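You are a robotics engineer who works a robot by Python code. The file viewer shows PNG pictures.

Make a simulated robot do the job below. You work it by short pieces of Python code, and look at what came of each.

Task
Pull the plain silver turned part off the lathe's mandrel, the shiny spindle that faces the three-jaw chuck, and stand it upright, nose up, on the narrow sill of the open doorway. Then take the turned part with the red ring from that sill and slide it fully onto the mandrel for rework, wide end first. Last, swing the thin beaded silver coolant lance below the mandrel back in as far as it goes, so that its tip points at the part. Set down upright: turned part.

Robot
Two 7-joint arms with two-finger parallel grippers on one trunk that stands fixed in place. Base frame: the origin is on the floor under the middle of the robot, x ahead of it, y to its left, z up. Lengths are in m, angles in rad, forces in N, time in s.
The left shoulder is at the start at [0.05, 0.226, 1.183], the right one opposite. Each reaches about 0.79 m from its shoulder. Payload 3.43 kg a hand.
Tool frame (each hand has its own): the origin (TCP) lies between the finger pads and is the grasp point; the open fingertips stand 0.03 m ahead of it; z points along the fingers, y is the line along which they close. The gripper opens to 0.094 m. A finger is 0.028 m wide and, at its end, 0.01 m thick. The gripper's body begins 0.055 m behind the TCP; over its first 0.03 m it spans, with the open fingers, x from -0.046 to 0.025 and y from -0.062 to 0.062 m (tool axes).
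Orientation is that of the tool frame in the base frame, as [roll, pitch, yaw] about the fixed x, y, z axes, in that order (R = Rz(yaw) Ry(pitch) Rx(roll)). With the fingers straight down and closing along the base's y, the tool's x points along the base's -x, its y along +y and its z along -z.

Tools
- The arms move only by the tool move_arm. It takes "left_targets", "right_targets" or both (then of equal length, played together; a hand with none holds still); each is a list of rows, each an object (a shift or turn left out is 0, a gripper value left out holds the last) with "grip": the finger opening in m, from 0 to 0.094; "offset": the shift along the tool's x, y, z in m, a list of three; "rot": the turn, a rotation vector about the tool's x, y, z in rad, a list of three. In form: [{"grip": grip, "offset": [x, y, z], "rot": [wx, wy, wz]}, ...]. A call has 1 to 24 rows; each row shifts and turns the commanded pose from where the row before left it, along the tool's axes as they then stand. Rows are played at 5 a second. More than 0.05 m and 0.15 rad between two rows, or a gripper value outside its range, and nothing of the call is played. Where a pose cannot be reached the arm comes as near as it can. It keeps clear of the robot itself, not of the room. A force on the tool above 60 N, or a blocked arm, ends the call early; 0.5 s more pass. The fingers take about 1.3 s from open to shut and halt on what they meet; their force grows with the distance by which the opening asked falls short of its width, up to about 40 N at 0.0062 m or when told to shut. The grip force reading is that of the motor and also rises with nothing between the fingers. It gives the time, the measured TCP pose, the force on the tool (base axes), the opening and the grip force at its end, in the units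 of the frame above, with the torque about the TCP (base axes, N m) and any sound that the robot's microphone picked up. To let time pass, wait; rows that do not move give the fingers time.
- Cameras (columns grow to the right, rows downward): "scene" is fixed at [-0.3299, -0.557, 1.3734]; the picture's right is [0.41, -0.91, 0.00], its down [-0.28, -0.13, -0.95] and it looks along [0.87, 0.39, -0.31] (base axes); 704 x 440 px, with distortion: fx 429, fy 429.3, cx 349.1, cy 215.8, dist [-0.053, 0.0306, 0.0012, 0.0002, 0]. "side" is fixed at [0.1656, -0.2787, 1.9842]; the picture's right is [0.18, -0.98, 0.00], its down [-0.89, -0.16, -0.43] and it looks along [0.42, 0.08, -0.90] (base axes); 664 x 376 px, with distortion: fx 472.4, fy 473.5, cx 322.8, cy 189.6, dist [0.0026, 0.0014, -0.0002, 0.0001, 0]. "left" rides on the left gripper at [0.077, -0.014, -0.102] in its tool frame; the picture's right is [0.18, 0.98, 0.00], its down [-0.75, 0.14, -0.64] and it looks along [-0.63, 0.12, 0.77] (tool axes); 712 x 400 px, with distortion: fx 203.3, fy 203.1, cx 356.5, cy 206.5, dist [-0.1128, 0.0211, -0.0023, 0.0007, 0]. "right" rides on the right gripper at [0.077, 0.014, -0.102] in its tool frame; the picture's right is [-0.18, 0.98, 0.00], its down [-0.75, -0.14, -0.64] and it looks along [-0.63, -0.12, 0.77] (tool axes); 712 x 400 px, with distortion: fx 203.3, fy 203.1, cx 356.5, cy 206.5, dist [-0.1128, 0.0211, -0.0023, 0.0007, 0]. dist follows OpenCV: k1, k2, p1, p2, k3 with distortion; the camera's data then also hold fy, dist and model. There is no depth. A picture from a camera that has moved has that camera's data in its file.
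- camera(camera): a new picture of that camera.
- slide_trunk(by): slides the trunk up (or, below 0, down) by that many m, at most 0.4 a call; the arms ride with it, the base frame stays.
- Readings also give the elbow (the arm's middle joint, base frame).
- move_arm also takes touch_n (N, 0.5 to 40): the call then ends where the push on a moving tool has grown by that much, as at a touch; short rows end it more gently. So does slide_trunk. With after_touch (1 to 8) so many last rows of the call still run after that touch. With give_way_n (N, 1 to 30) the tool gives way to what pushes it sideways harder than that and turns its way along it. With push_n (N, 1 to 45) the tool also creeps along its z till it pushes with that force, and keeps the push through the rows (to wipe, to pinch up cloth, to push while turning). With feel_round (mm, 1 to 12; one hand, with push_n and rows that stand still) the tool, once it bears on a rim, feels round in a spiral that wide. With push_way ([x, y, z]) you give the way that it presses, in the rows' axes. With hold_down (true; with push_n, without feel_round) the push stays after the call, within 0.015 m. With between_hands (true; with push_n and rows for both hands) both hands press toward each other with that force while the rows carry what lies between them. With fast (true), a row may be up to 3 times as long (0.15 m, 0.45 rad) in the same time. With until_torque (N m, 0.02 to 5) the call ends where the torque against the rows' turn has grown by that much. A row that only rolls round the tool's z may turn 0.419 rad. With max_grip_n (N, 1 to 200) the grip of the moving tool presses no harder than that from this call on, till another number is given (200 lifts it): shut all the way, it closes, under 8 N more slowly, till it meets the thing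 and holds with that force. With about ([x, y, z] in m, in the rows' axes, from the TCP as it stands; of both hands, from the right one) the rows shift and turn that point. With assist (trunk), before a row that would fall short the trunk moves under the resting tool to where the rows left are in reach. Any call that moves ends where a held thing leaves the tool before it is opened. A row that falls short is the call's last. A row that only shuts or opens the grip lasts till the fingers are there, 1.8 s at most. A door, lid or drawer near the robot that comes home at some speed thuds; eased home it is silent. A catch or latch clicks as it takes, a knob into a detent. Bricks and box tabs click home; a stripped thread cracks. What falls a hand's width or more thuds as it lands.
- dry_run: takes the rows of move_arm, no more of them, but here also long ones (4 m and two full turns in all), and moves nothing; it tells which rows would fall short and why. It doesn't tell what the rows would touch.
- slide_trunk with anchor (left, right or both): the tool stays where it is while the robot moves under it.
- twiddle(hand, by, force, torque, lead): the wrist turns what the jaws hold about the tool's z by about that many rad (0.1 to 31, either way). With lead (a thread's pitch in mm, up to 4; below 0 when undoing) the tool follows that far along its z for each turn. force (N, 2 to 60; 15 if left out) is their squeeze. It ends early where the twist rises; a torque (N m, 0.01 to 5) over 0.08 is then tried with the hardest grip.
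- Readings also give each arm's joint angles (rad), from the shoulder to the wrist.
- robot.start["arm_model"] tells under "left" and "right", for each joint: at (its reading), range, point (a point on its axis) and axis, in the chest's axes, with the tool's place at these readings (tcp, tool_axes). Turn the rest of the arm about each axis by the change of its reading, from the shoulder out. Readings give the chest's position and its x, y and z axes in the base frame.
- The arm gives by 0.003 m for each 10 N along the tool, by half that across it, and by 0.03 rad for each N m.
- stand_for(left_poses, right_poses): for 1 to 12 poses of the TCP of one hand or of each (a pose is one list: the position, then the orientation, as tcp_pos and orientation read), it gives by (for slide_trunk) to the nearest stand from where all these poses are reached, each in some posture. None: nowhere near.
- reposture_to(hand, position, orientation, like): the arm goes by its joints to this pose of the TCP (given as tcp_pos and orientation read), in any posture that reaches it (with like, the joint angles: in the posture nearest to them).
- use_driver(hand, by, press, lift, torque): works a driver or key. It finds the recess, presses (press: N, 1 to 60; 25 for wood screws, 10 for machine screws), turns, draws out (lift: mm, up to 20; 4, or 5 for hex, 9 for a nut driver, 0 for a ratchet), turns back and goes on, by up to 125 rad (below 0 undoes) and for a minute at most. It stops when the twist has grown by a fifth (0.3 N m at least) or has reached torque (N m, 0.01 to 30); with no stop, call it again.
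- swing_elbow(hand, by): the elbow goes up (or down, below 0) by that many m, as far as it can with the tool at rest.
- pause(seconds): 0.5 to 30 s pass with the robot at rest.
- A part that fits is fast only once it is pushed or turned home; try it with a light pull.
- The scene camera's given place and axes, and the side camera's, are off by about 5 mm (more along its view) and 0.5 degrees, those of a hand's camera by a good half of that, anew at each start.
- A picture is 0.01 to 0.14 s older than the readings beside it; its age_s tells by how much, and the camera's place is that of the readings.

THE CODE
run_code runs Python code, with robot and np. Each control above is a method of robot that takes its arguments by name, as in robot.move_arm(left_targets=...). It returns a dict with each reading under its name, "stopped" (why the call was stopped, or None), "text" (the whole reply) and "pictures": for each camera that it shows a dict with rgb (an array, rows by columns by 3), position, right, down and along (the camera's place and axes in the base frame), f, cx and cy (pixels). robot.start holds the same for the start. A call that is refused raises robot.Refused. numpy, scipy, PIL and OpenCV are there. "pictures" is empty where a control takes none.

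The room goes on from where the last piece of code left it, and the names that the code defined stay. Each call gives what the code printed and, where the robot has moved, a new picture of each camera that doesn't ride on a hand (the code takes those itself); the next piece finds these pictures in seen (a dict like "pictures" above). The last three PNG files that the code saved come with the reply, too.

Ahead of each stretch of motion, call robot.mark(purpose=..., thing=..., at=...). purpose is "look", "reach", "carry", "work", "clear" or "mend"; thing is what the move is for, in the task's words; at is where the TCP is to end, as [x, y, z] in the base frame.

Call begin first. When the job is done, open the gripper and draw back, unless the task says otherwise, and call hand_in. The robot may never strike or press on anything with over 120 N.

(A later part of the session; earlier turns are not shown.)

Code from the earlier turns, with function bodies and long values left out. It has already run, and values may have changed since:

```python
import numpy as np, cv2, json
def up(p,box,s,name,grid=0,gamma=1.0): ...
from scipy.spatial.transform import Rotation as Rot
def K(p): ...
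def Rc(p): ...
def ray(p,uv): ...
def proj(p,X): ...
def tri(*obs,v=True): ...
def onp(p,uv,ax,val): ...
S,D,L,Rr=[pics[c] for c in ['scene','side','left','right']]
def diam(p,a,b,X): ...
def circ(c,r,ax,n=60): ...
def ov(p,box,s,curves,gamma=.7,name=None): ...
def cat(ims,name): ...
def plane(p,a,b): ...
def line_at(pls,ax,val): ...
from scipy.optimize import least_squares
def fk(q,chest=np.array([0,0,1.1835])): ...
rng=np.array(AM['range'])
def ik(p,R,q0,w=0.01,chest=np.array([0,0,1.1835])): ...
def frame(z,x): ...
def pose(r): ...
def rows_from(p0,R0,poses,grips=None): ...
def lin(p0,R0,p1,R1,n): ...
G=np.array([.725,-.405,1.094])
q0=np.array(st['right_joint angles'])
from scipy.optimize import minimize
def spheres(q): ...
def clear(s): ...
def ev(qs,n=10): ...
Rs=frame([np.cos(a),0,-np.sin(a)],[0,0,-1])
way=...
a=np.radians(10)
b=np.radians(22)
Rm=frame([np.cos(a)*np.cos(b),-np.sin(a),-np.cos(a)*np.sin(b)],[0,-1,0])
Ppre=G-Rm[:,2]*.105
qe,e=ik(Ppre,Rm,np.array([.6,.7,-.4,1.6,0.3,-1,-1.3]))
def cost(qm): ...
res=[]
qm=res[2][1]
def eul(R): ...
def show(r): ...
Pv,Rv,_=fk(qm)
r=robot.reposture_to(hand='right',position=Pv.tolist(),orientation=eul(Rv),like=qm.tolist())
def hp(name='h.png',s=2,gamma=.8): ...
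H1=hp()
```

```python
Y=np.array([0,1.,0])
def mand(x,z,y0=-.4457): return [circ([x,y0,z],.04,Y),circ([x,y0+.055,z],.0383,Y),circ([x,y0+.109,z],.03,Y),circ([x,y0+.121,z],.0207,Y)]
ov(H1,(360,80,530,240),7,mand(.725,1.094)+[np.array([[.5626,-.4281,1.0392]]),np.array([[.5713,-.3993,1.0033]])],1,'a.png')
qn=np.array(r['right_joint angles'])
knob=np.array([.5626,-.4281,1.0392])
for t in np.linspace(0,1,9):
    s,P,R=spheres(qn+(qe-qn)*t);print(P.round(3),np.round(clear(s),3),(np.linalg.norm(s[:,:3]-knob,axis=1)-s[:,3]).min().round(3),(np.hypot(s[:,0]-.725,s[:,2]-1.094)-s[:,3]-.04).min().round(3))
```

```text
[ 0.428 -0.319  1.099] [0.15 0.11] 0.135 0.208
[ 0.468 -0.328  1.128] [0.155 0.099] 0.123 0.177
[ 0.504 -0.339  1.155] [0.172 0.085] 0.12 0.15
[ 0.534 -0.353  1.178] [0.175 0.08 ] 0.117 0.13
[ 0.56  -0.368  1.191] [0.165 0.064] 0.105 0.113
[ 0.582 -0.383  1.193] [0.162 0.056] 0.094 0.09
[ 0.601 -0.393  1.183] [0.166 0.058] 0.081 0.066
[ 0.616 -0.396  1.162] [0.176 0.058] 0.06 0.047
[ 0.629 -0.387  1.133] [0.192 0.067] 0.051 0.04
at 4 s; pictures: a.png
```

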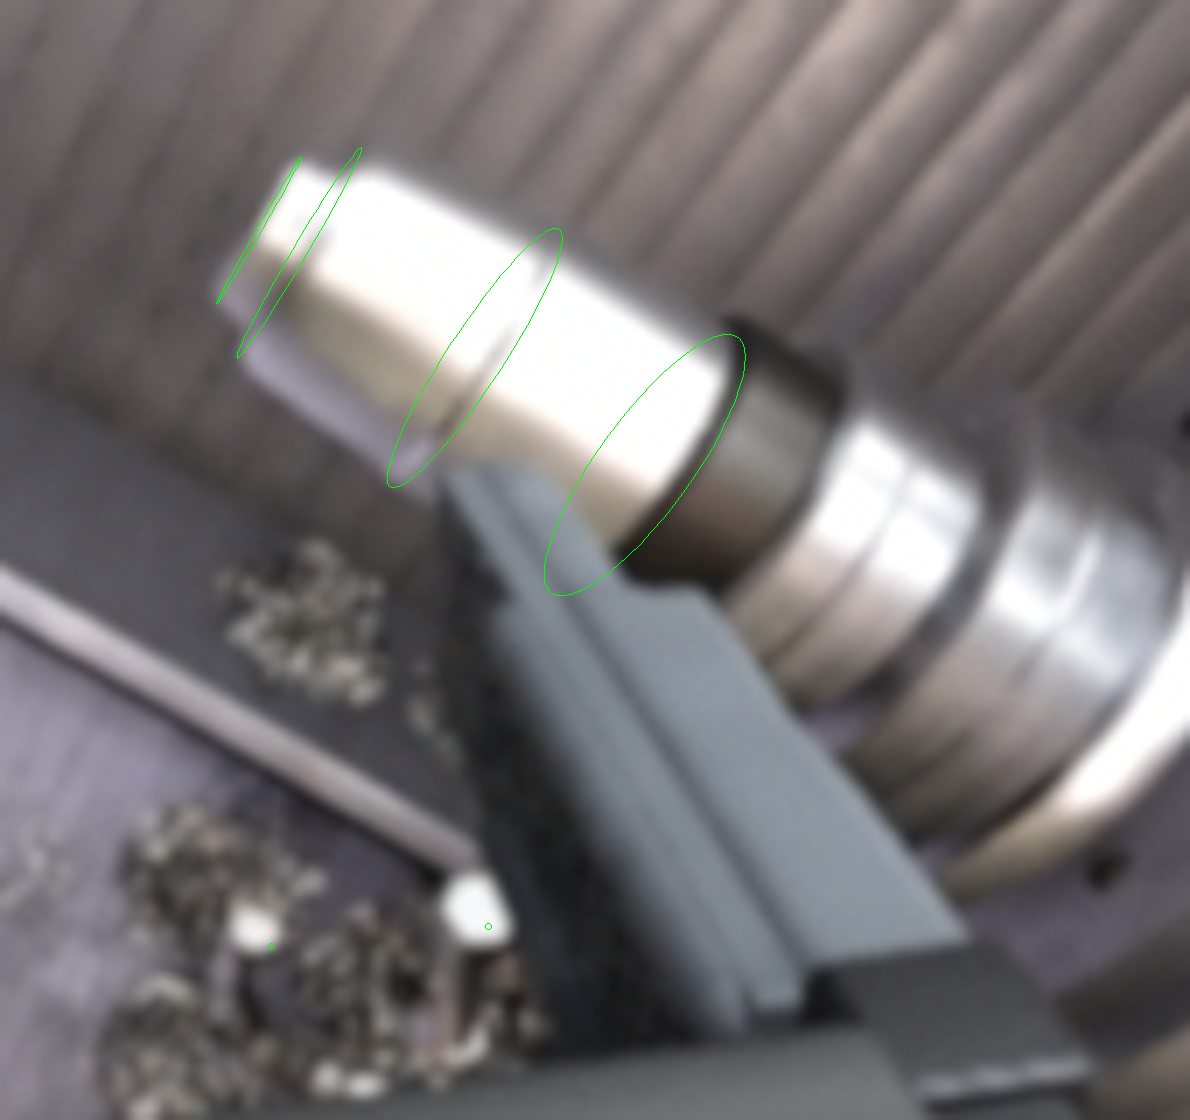

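```python
r=robot.reposture_to(hand='right',position=Ppre.tolist(),orientation=eul(Rm),like=qe.tolist());show(r)
H2=hp();ov(H2,(0,0,712,400),2,mand(.725,1.094),.8,'h.png')
```

```text
stopped None t 5.8 pos [0.6296, -0.3867, 1.133] ori [-1.946, -0.066, -1.738] F [0.9, -0.9, -0.1] T [0.01, 0.03, 0.03] w 0.0938 gf 0.1 q [1.038, 1.018, -0.785, 1.696, 0.515, -1.005, -0.812] elb [0.2023, -0.4759, 1.1083] chest [-0.0002, -0.0004, 1.1836]
at 6 s; pictures: scene, side, h.png
```

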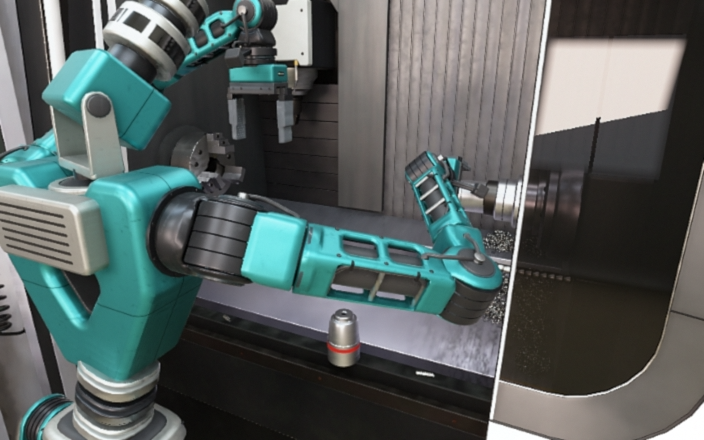

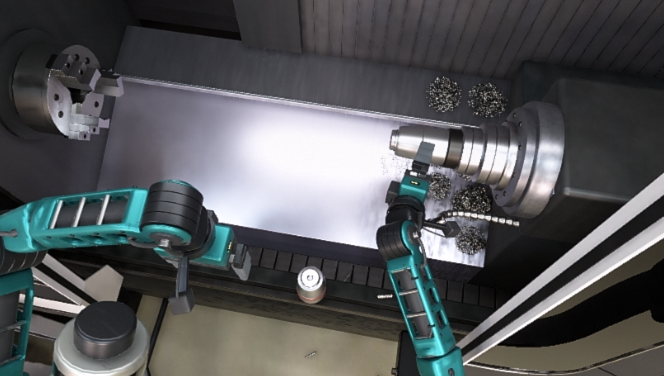

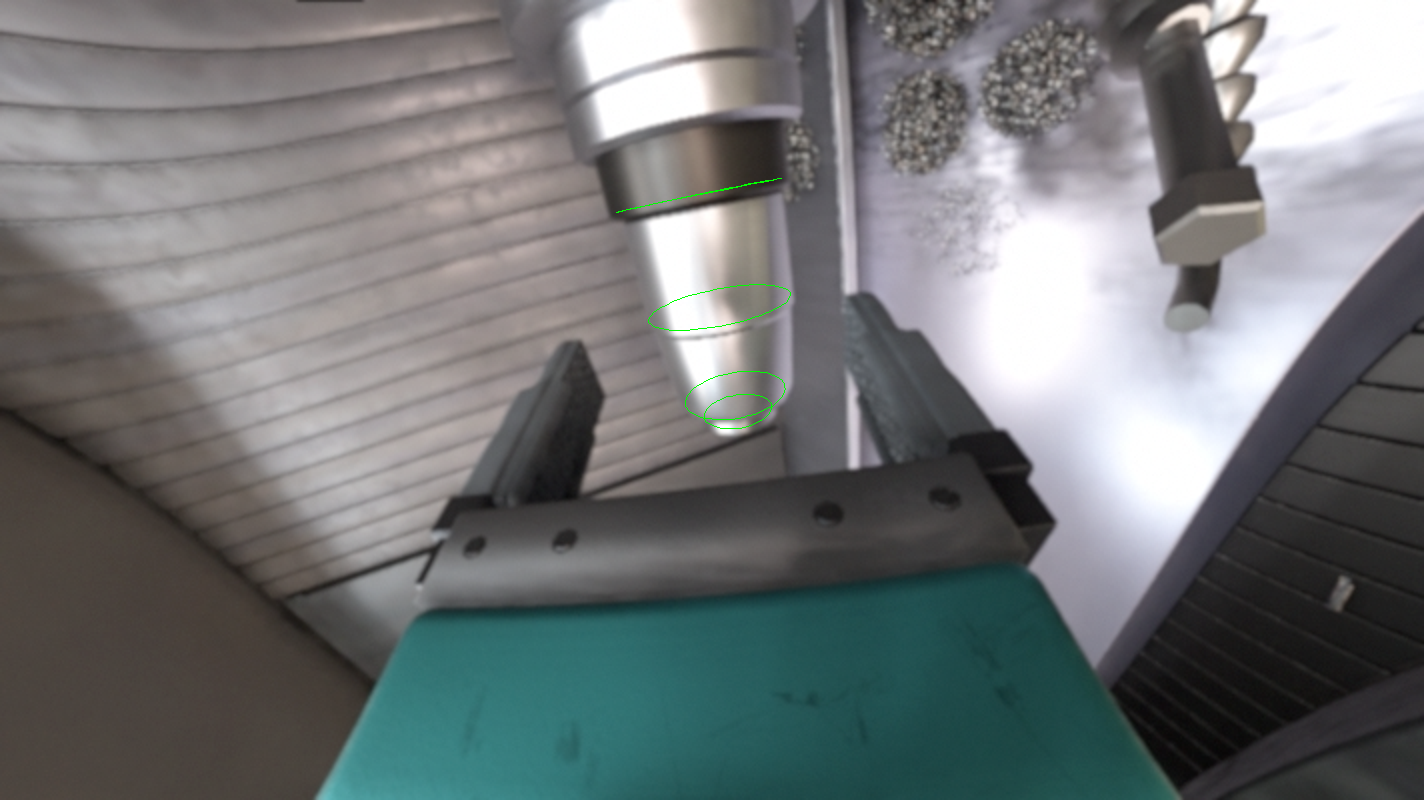

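```python
up(H2,(270,30,420,230),6,'a.png',10,1.3)
up(H2,(530,0,680,180),6,'b.png',10,.7)
up(H1,(380,90,560,240),7,'c.png',10,1.0)
```

```text
at 6 s; pictures: a.png, b.png, c.png
```

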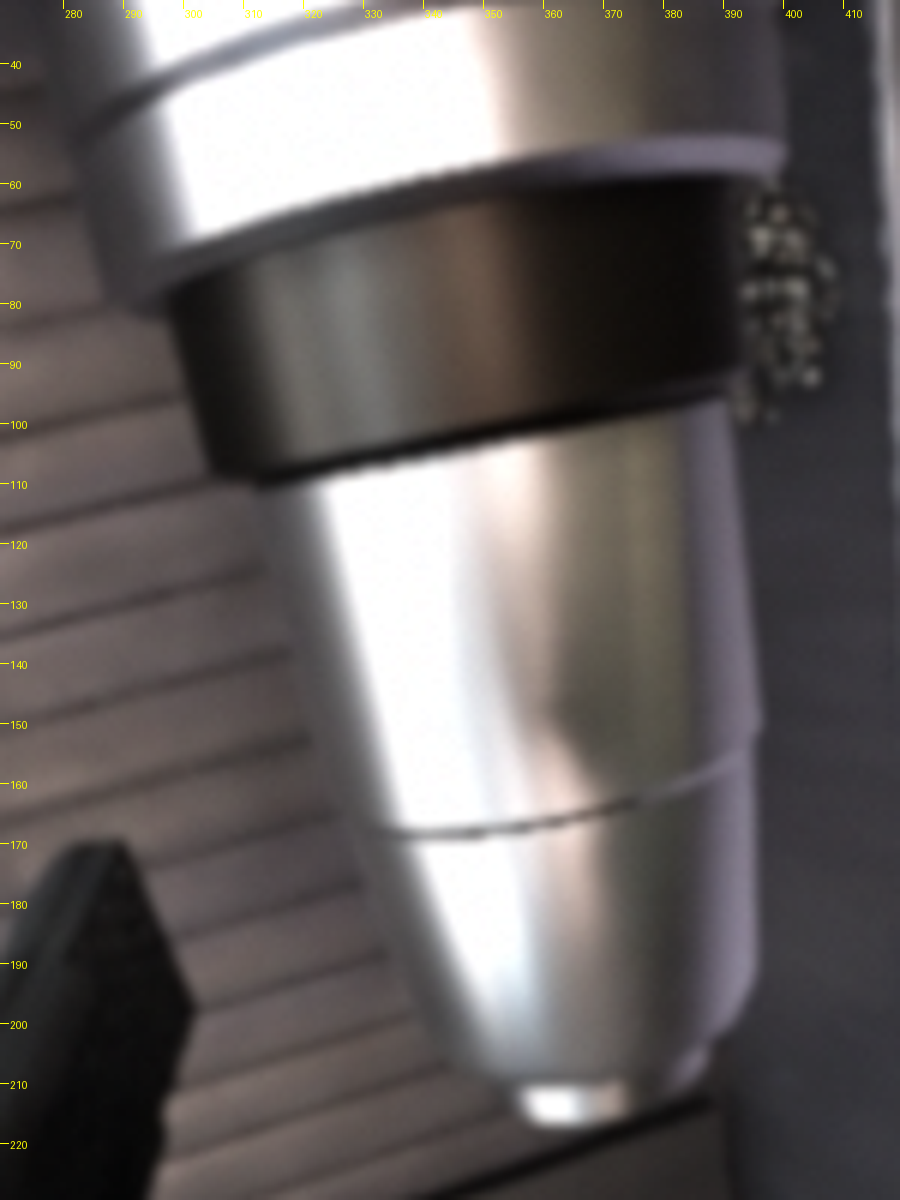

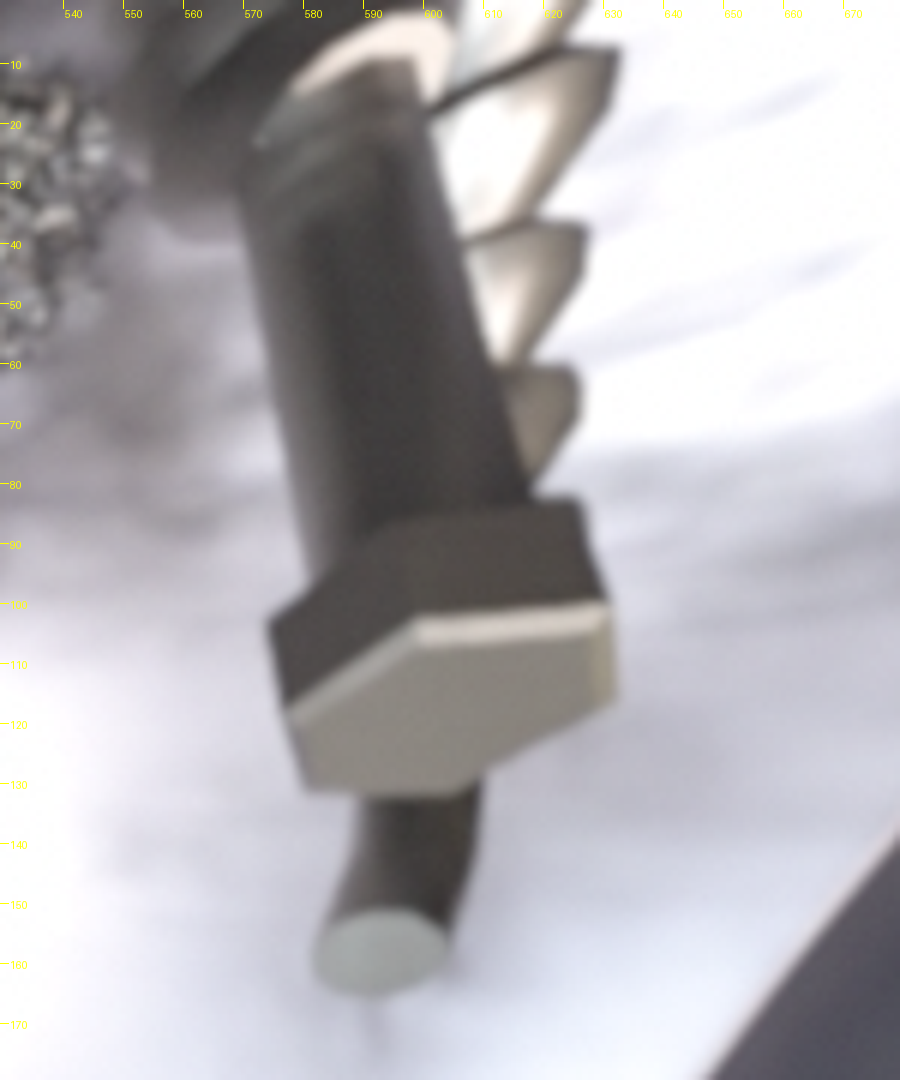

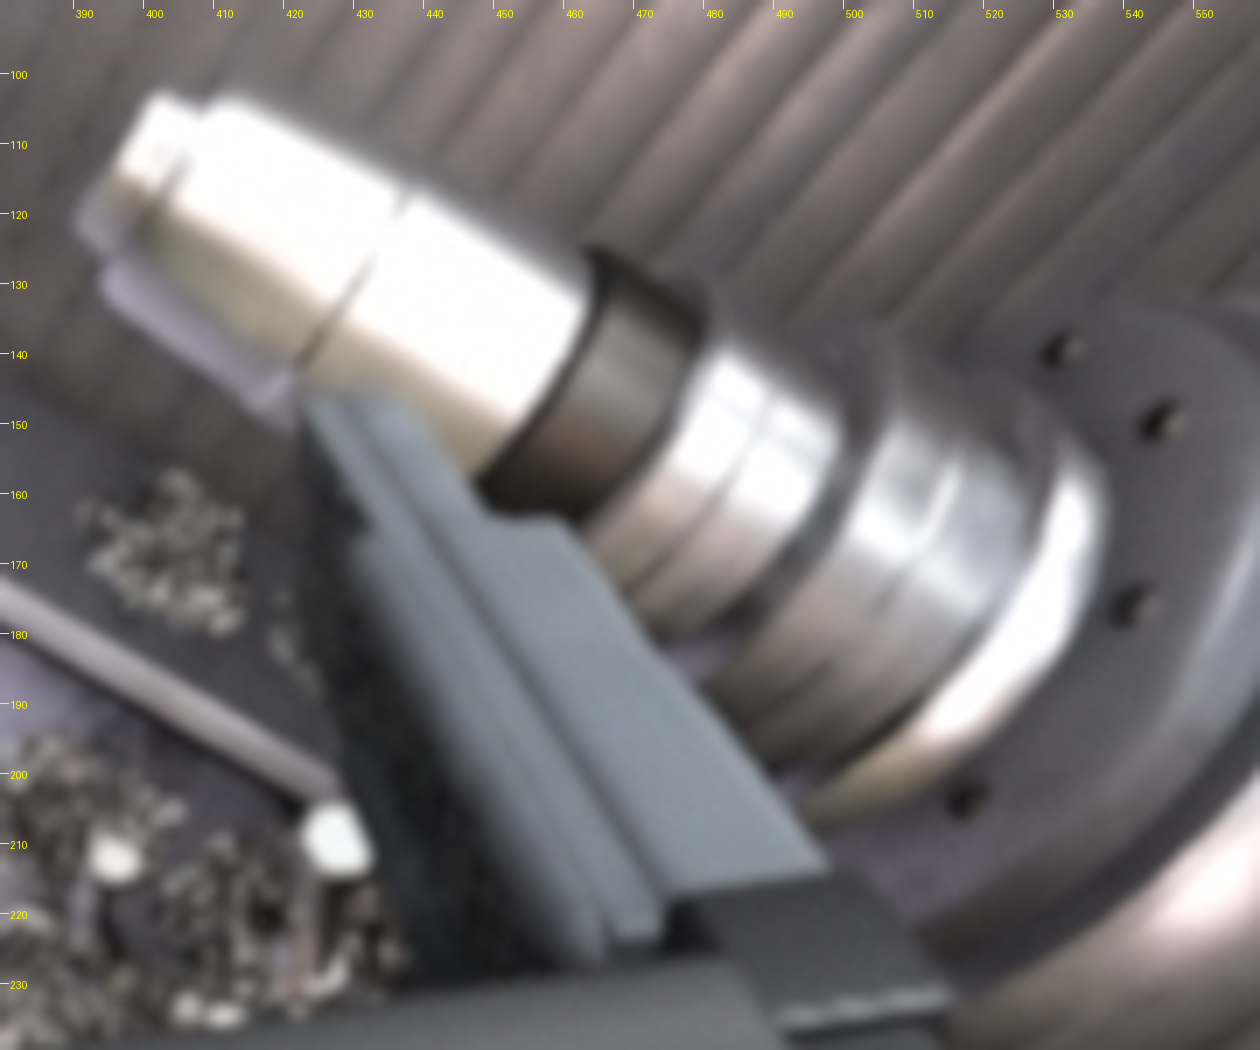

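```python
def adj(p,e):
    q=dict(p);R=Rc(p).T;q['position']=np.array(p['position'])+R@e[:3];R2=R@Rot.from_rotvec(e[3:]).as_matrix()
    q['right'],q['down'],q['along']=R2.T;return q
V={'S':(S,0),'D':(D,1),'L':(L,2),'R':(Rr,3),'H1':(H1,3),'H2':(H2,3)}
for h in [(531.5,139.5),(545.5,150),(541.5,176),(517.5,203.5)]:
    best=min([(np.abs(proj(D,tri((H1,h),(D,d),v=False))[0]-d).sum()+100*abs(tri((H1,h),(D,d),v=False)[1]+.6),d) for d in [(514,115),(519.5,124),(519.5,147),(513,174.5),(504,193),(496,196)]])
    X=tri((H1,h),(D,best[1]));print(best,proj(L,X))
PT={'redtop':{'S':(343.4,312.3),'D':(309.5,277.3),'L':(302,121.7),'R':(399.2,167.8)},
'chip':{'S':(424.5,373.3),'D':(384.5,295.7),'L':(247.5,105.5),'R':(339.5,164.7)},
'chip2':{'S':(226.5,318),'L':(420.3,136),'R':(497,140),'H1':(58.5,190.5)},
'knob':{'S':(464.3,238.3),'D':(425.3,223),'L':(179.5,183.2),'H1':(427.5,209.3),'H2':(604,118)},
'tip':{'S':(450,250),'L':(202.5,179.7),'H1':(396,212.3),'H2':(593,158)}}
SIL=[('H2',0,[(297.5,80),(303.5,105),(392.5,65),(393,90)]),('H2',1,[(311.5,112),(321.5,155),(391.3,100),(396.3,148)]),
('H1',1,[(440,114.5),(461,127),(420,150.5)]),('H1',0,[(466,124.7),(477,130.5)]),
('D',0,[(449,127.7),(459,128.7),(442,165.5),(453,167.8)]),('D',1,[(425,125.3),(445,128),(420,160.3),(438,163.7)]),
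('S',0,[(488,180),(497,180.5),(484,213.5),(491,214.7)]),('S',1,[(465,210),(480,212)])]
def BA():
    names=list(PT);x0=np.r_[np.zeros(24),.725,1.094,0,.042,.038,np.concatenate([tri(*[(V[k][0],uv) for k,uv in PT[n].items()],v=False) for n in names])]
    def f(x):
        E=x[:24].reshape(4,6);C={k:adj(p,E[i]) for k,(p,i) in V.items()};res=[]
        for i in range(4):
            s=1 if i<2 else .55;res+=list(E[i,:3]/(np.array([.004,.004,.006])*s))+list(E[i,3:]/(.007*s))
        for j,n in enumerate(names):
            X=x[29+3*j:32+3*j]
            for k,uv in PT[n].items(): res+=list((proj(C[k],X)[0]-uv)/(.5+.0005*200/np.linalg.norm(X-C[k]['position'])))
        c=np.array([x[24],-.42,x[25]]);ax=np.array([x[26],1,0]);res.append(x[26]/.01)
        for k,ri,uvs in SIL:
            for uv in uvs:
                o,d=ray(C[k],uv);n=np.cross(d,ax);n/=np.linalg.norm(n);res.append((abs(n@(c-o))-x[27+ri])/np.linalg.norm(c-o)*C[k]['f']/.6)
        return np.array(res)
    s=least_squares(f,x0,x_scale=.005);cov=np.linalg.inv(s.jac.T@s.jac);sd=np.sqrt(np.diag(cov))
    print('cost',s.cost,len(s.fun));print(s.x[:24].reshape(4,6).round(4));print('axis',s.x[24:29].round(4),sd[24:29].round(4))
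    for j,n in enumerate(names):print(n,s.x[29+3*j:32+3*j].round(4),sd[29+3*j:32+3*j].round(4))
    return s.x
xb=BA();E=xb[:24].reshape(4,6)
```

```text
[ 0.7519 -0.5723  1.1809] [[0.0, -0.0], [-0.1, -0.1]]
(np.float64(2.9052130442934754), (519.5, 124)) [[114.02991459 275.16054605]]
[ 0.6982 -0.5729  1.1803] [[0.0, -0.0], [-0.1, -0.1]]
(np.float64(2.8533438640658817), (519.5, 147)) [[ 97.94739931 262.1852426 ]]
[ 0.6533 -0.5724  1.1483] [[0.0, -0.0], [-0.1, -0.1]]
(np.float64(2.894274405378126), (513, 174.5)) [[ 98.73939986 237.73219647]]
[ 0.638  -0.5728  1.0951] [[0.4, 0.4], [-0.3, -0.3]]
(np.float64(3.4014438011856054), (504, 193)) [[116.79832848 215.92835665]]
cost 23.64584004267761 94
[[-0.0023  0.0003  0.0056 -0.0011 -0.0008 -0.0043]
 [-0.0003  0.0023  0.006  -0.0017 -0.0031  0.0054]
 [-0.0003  0.0009  0.0001 -0.0003 -0.0001 -0.0011]
 [-0.0007  0.0014 -0.0007  0.0001  0.0033 -0.0004]]
axis [0.7176 1.0965 0.     0.0421 0.0377] [0.0027 0.001  0.0086 0.0004 0.0004]
redtop [ 0.4454 -0.1899  0.8639] [0.0023 0.0013 0.003 ]
chip [ 0.461  -0.3811  0.7495] [0.0025 0.0012 0.0034]
chip2 [0.4607 0.1663 0.7488] [0.0029 0.0041 0.005 ]
knob [ 0.5577 -0.4232  1.0427] [0.0018 0.0007 0.0012]
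tip [ 0.5682 -0.3946  1.0058] [0.0018 0.0007 0.0013]
at 6 s; pictures: none, as the robot has not moved
```

```python
H2a=adj(H2,E[3])
def hit_cyl(p,uv,c,rad,ax=Y):
    o,d=ray(p,uv);w=o-c;w-=ax*(w@ax);dd=d-ax*(d@ax);A=dd@dd;B=2*w@dd;C=w@w-rad*rad;t=(-B-np.sqrt(max(B*B-4*A*C,0)))/2/A;return o+t*d
c=np.array([.7185,0,1.0962])
print([hit_cyl(H2a,uv,c,rr).round(4) for uv,rr in [((352,103.5),.038),((360,167),.038),((366,210),.029),((365,217),.0205),((348,63),.042)]])
G=np.array([.7185,-.404,1.0962])
def go(poses,grips=None,frm=None,**kw):
    global r,CP,CR
    p,R=(CP,CR) if frm is None else frm
    r=robot.move_arm(right_targets=rows_from(p,R,poses,grips),**kw)
    CP,CR=poses[-1]
    if r['stopped']: print(r['text'][:600]);CP,CR=pose(r)
    show(r);return r
CP,CR=Ppre,Rm
go(lin(CP,CR,G-Rm[:,2]*.035,Rm,4))
H3=hp();ov(adj(H3,E[3]),(0,0,712,400),2,mand(.7185,1.0962,-.441),.8,'h.png')
up(H3,(260,0,460,250),5,'a.png',10,1.0)
```

```text
[array([ 0.682 , -0.4397,  1.1066]), array([ 0.6829, -0.3874,  1.1094]), array([ 0.6922, -0.3373,  1.1084]), array([ 0.7018, -0.3231,  1.1081]), array([ 0.6776, -0.4672,  1.1056])]
stopped None t 7.0 pos [0.6866, -0.3971, 1.1093] ori [-1.944, -0.068, -1.734] F [0.0, 1.2, 0.4] T [-0.02, -0.01, 0.01] w 0.0938 gf 0.0 q [1.096, 0.86, -0.824, 1.395, 0.49, -0.862, -0.922] elb [0.2424, -0.4485, 1.1001] chest [-0.0003, -0.0004, 1.1836]
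at 7 s; pictures: scene, side, h.png, a.png
```

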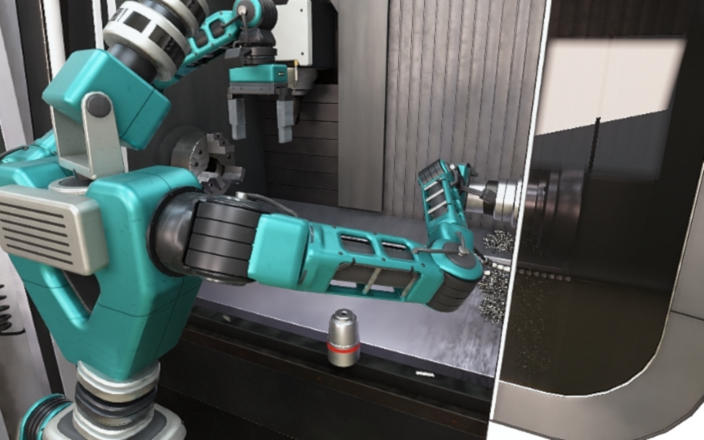

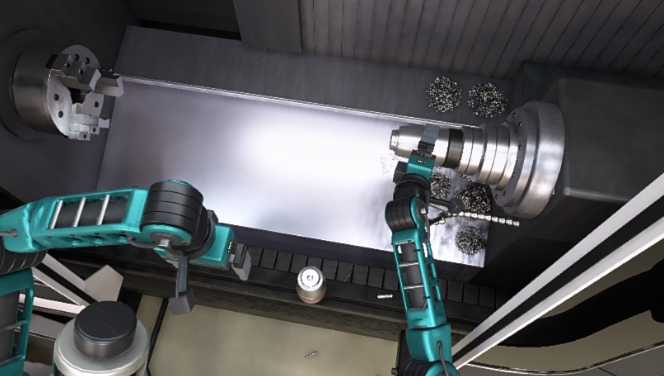

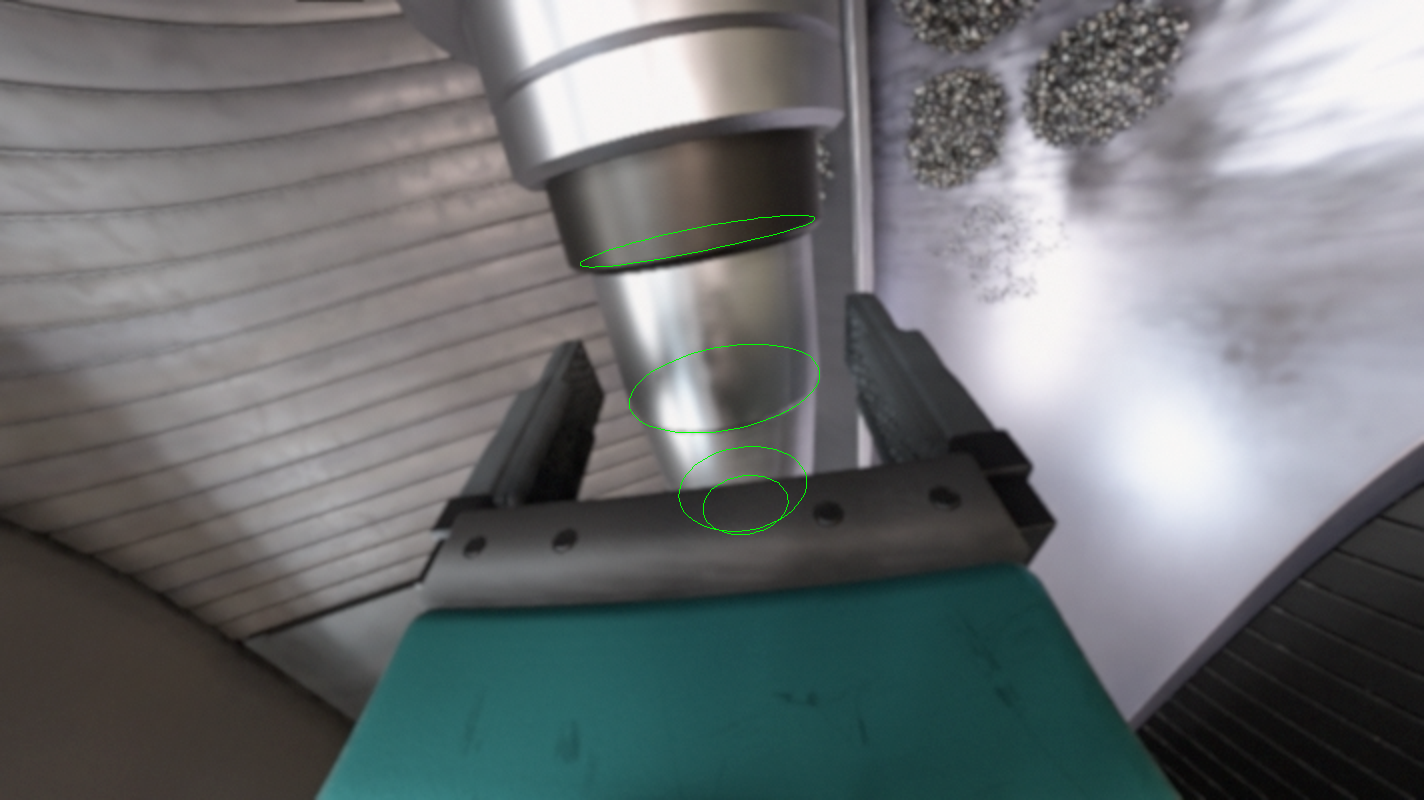

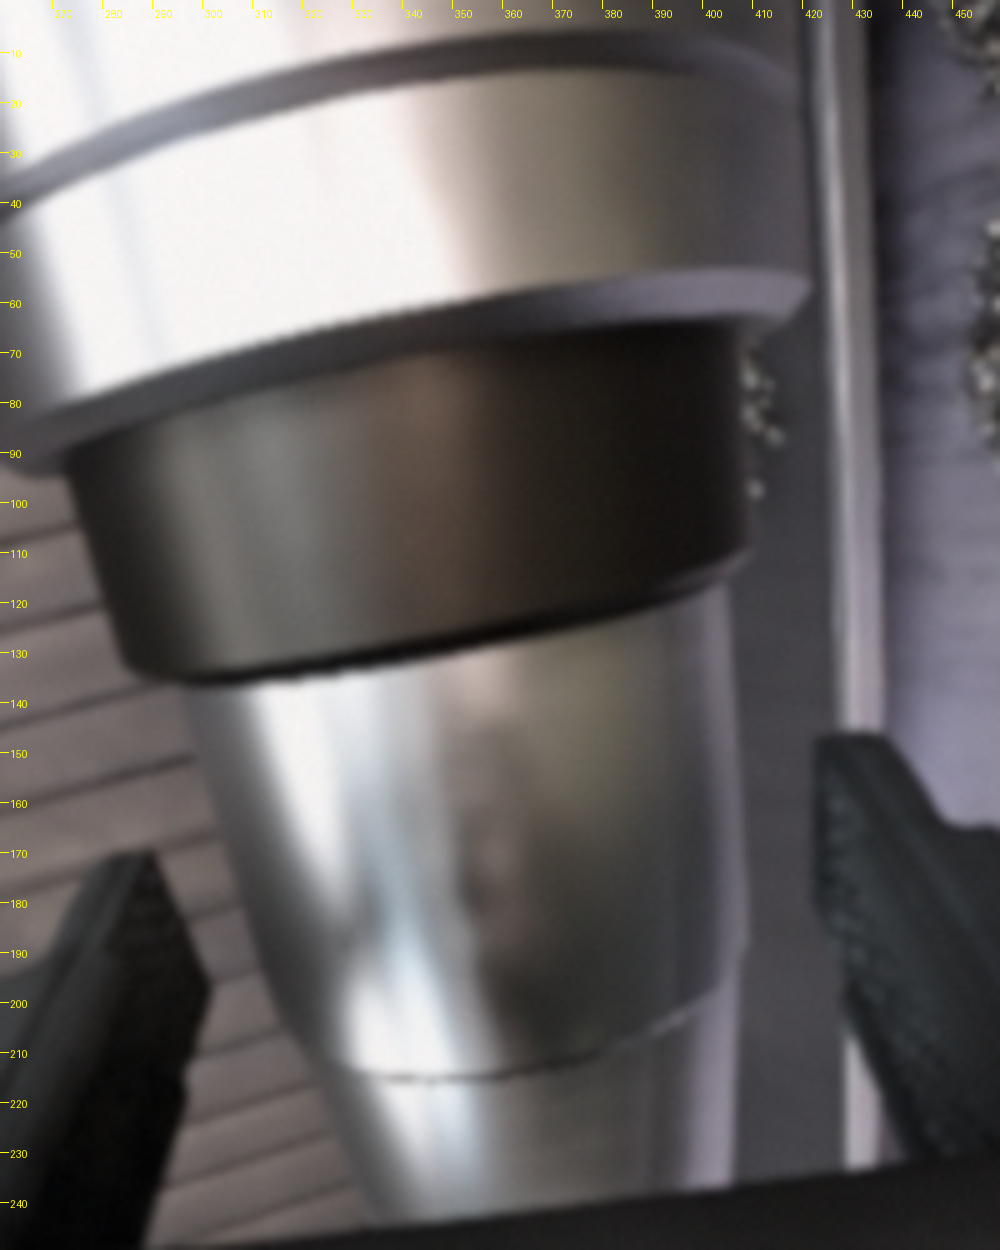

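```python
V['H3']=(H3,3)
SIL+=[('H3',0,[(273.3,97),(283,129),(408.5,70),(409.5,107)]),('H3',1,[(296,140),(310,185),(405.5,120),(409.2,182)])]
xb=BA();E=xb[:24].reshape(4,6)
# finger symmetry check in tool frame
P_,R_=pose(r)
for pp in (H3,adj(H3,E[3])):
    for uv,yy in (((290,169.5),-.047),((422.5,146.3),.047)):
        o,d=ray(pp,uv);o=R_.T@(o-P_);d=R_.T@d;print((o+d*(.03-o[2])/d[2]).round(4))
```

```text
cost 31.495346469608748 102
[[-0.0024  0.0004  0.0063 -0.0006 -0.0004 -0.0029]
 [-0.0001  0.0025  0.0074 -0.002  -0.0031  0.0061]
 [-0.0004  0.0009  0.0001 -0.0003 -0.0003 -0.0007]
 [-0.0005  0.0013 -0.0009 -0.0001  0.0027  0.0012]]
axis [ 0.7165  1.0966 -0.0025  0.0421  0.0375] [0.0023 0.001  0.008  0.0004 0.0003]
redtop [ 0.4451 -0.1899  0.8647] [0.0023 0.0012 0.003 ]
chip [ 0.4605 -0.3809  0.7503] [0.0024 0.0012 0.0033]
chip2 [0.4605 0.1655 0.7506] [0.0028 0.004  0.0048]
knob [ 0.5574 -0.4232  1.0428] [0.0017 0.0007 0.0012]
tip [ 0.5679 -0.3946  1.006 ] [0.0018 0.0007 0.0013]
[ 0.0135 -0.0471  0.03  ]
[0.0139 0.0487 0.03  ]
[ 0.0124 -0.048   0.03  ]
[0.0128 0.0489 0.03  ]
at 7 s; pictures: none, as the robot has not moved
```

```python
G=np.array([.7173,-.404,1.0967])
go(lin(CP,CR,G,Rm,3)+[(G,Rm)]*4,[None,None,None,0.0,None,None,None])
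H4=hp()
```

```text
stopped None t 9.2 pos [0.718, -0.4031, 1.0976] ori [-1.952, -0.063, -1.734] F [1.1, -0.7, 3.5] T [0.11, -0.09, 0.0] w 0.08 gf 39.3 q [1.141, 0.77, -0.843, 1.203, 0.508, -0.775, -0.995] elb [0.2614, -0.4224, 1.1019] chest [-0.0004, -0.0003, 1.1836]
at 9 s; pictures: scene, side, h.png
```

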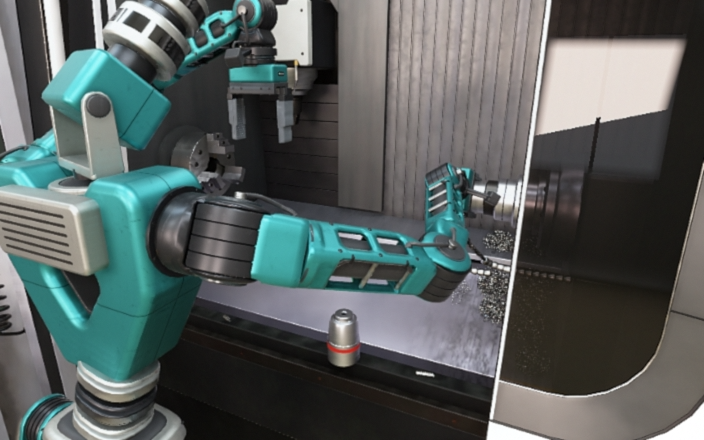

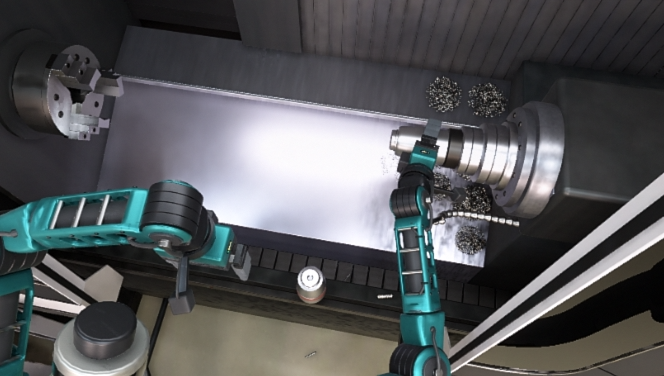

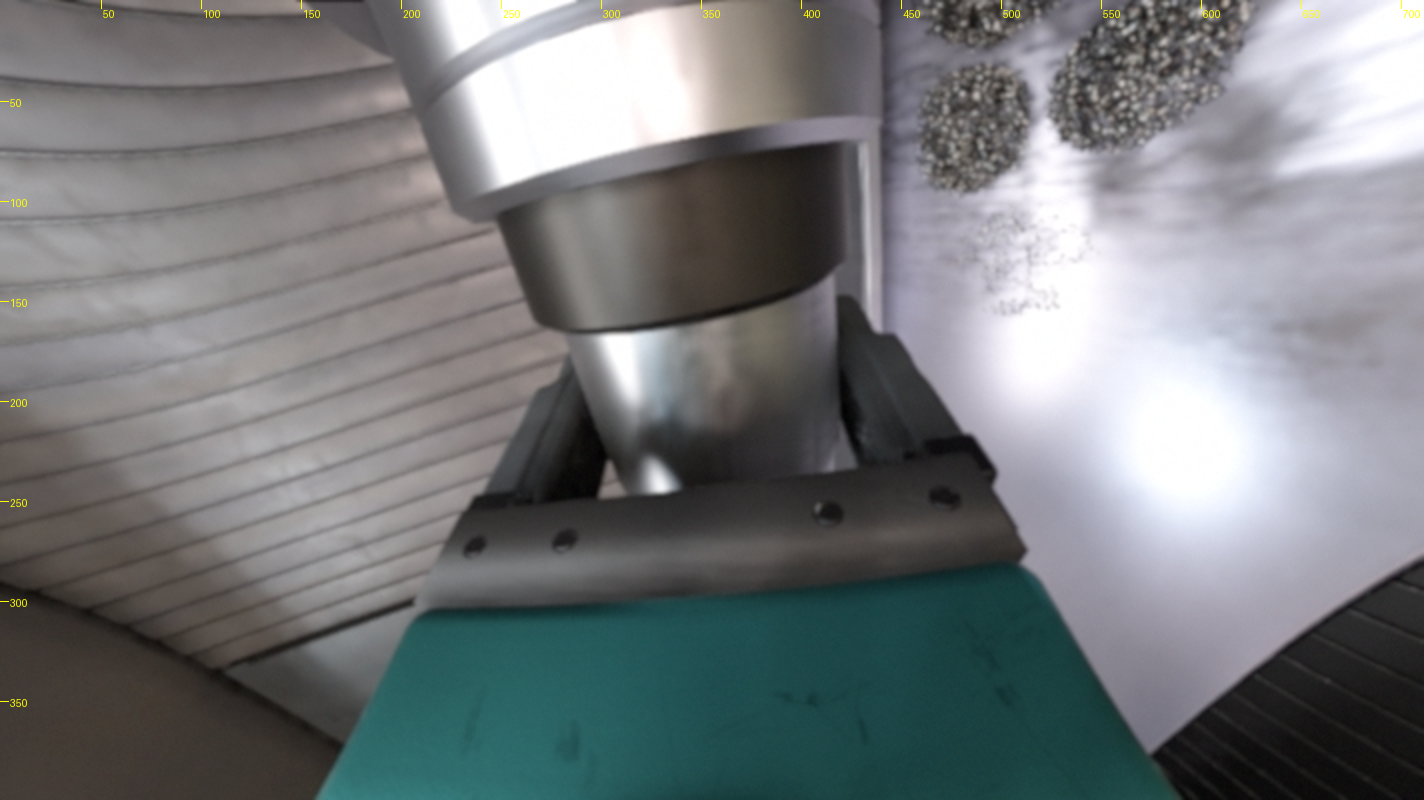

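```python
Gm=pose(r)
robot.mark(purpose='work',thing='plain silver turned part',at=(G+[0,.12,0]).tolist())
go([(G+Y*d,Rm) for d in (.002,.005,.01,.016,.023,.03,.035)])
H5=hp()
```

```text
stopped None t 11.0 pos [0.7173, -0.3699, 1.0962] ori [-1.951, -0.076, -1.737] F [6.1, -3.6, 2.0] T [-0.21, -0.05, -0.04] w 0.08 gf 40.1 q [1.136, 0.73, -0.848, 1.258, 0.422, -0.845, -0.923] elb [0.2698, -0.4162, 1.0959] chest [0.0003, -0.0005, 1.1836]
at 11 s; pictures: scene, side, h.png
```

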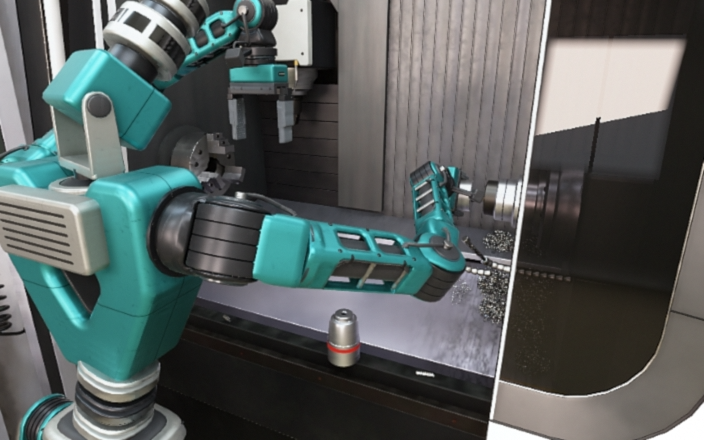

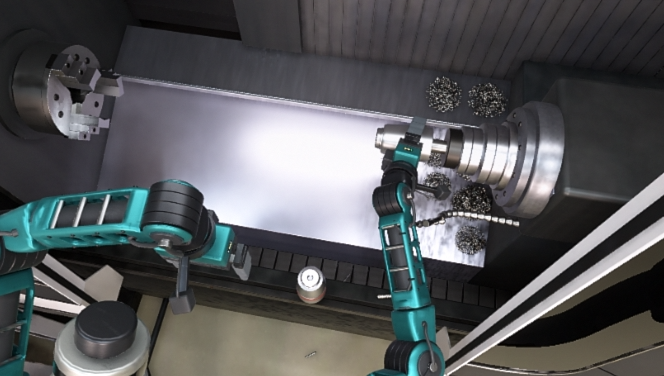

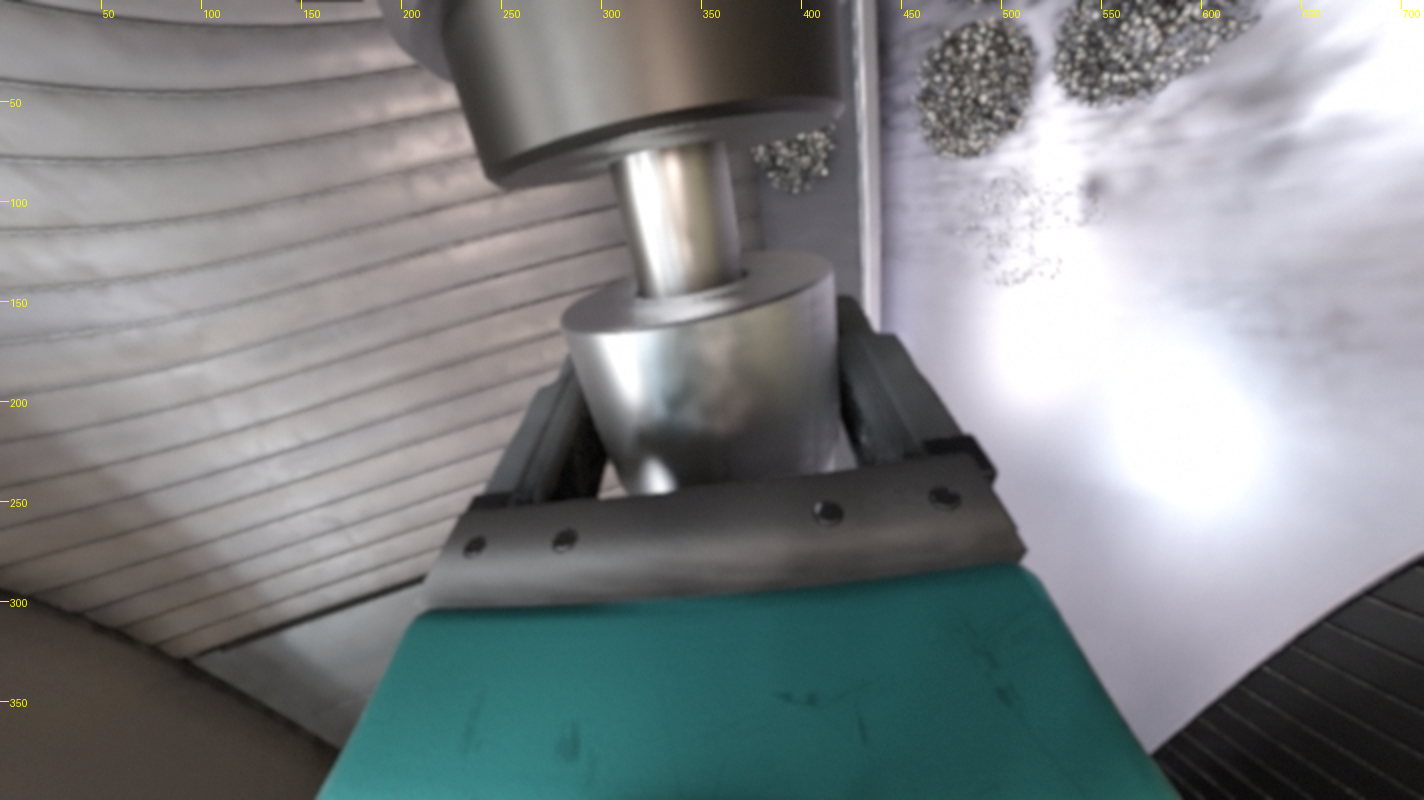

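```python
P5=pose(r)
go([(G+Y*d+[dx,0,0],Rm) for d,dx in ((.04,.0005),(.047,.001),(.055,.001),(.063,.001),(.071,.001),(.078,.001),(.083,.001))])
H6=hp();P6=pose(r)
```

```text
stopped None t 12.8 pos [0.7197, -0.3213, 1.0933] ori [-1.956, -0.073, -1.736] F [0.8, -0.2, -4.7] T [-0.17, 0.0, 0.0] w 0.08 gf 39.9 q [1.133, 0.649, -0.864, 1.302, 0.326, -0.93, -0.84] elb [0.2824, -0.4001, 1.088] chest [0.0011, -0.0009, 1.1841]
at 13 s; pictures: scene, side, h.png
```

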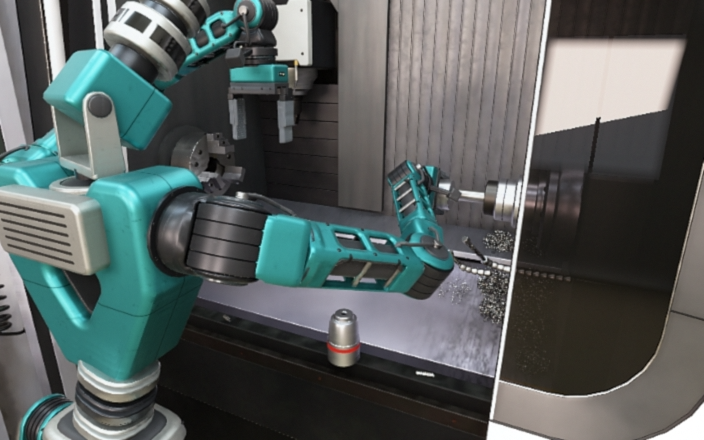

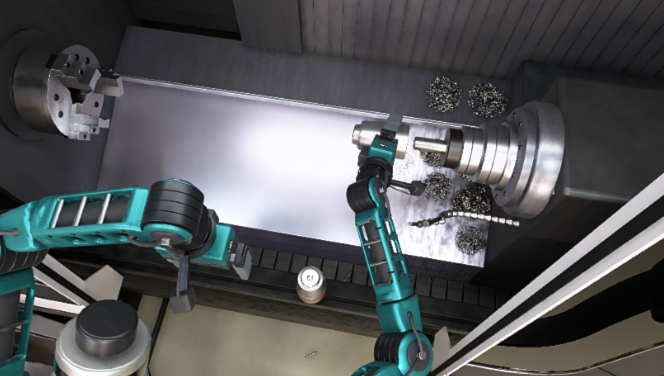

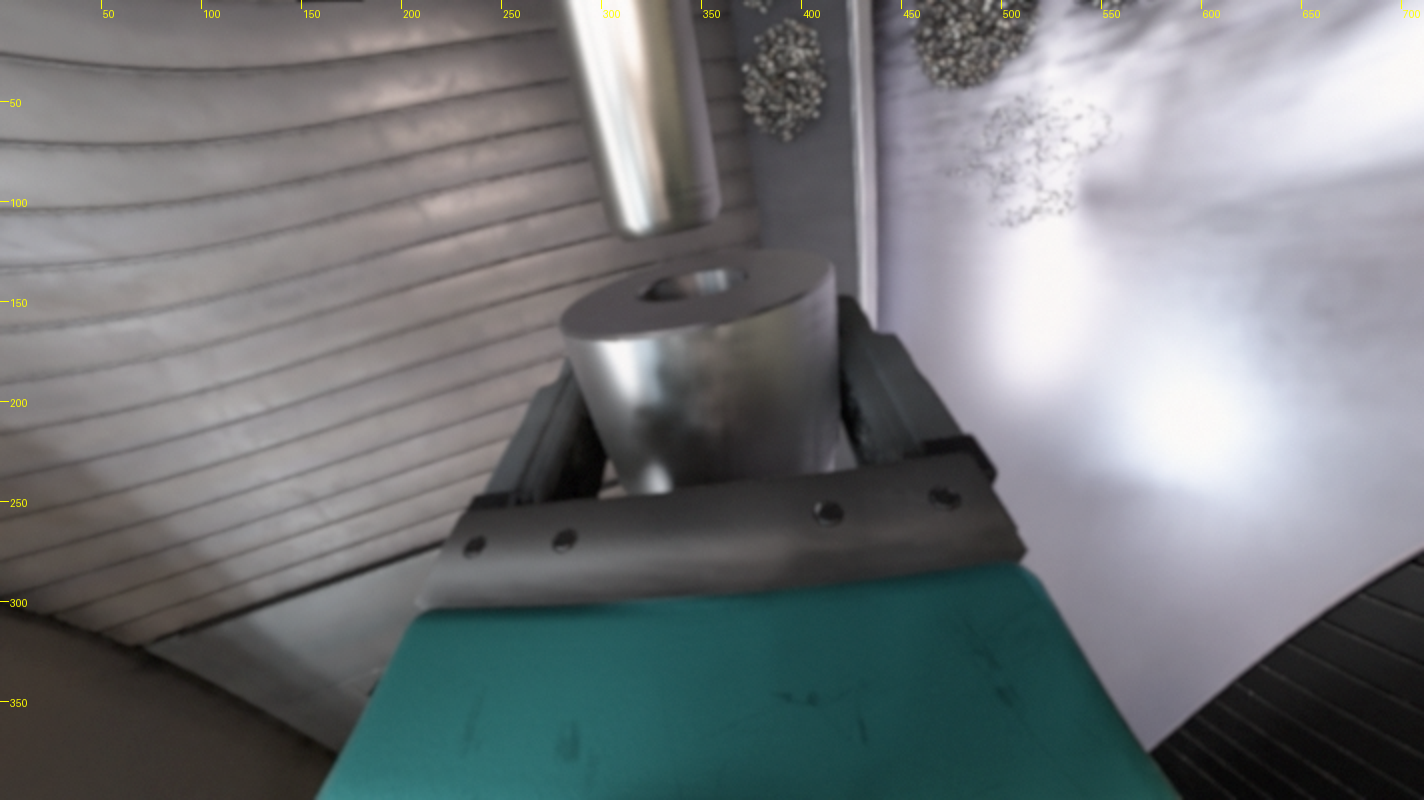

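```python
up(H5,(265,60,435,255),6,'a.png',10,.8)
up(H6,(265,60,435,255),6,'b.png',10,.8)
up(seen['side'],(340,105,480,185),9,'c.png',10,1)
D6=seen['side'];S6=seen['scene']
```

```text
at 13 s; pictures: a.png, b.png, c.png
```

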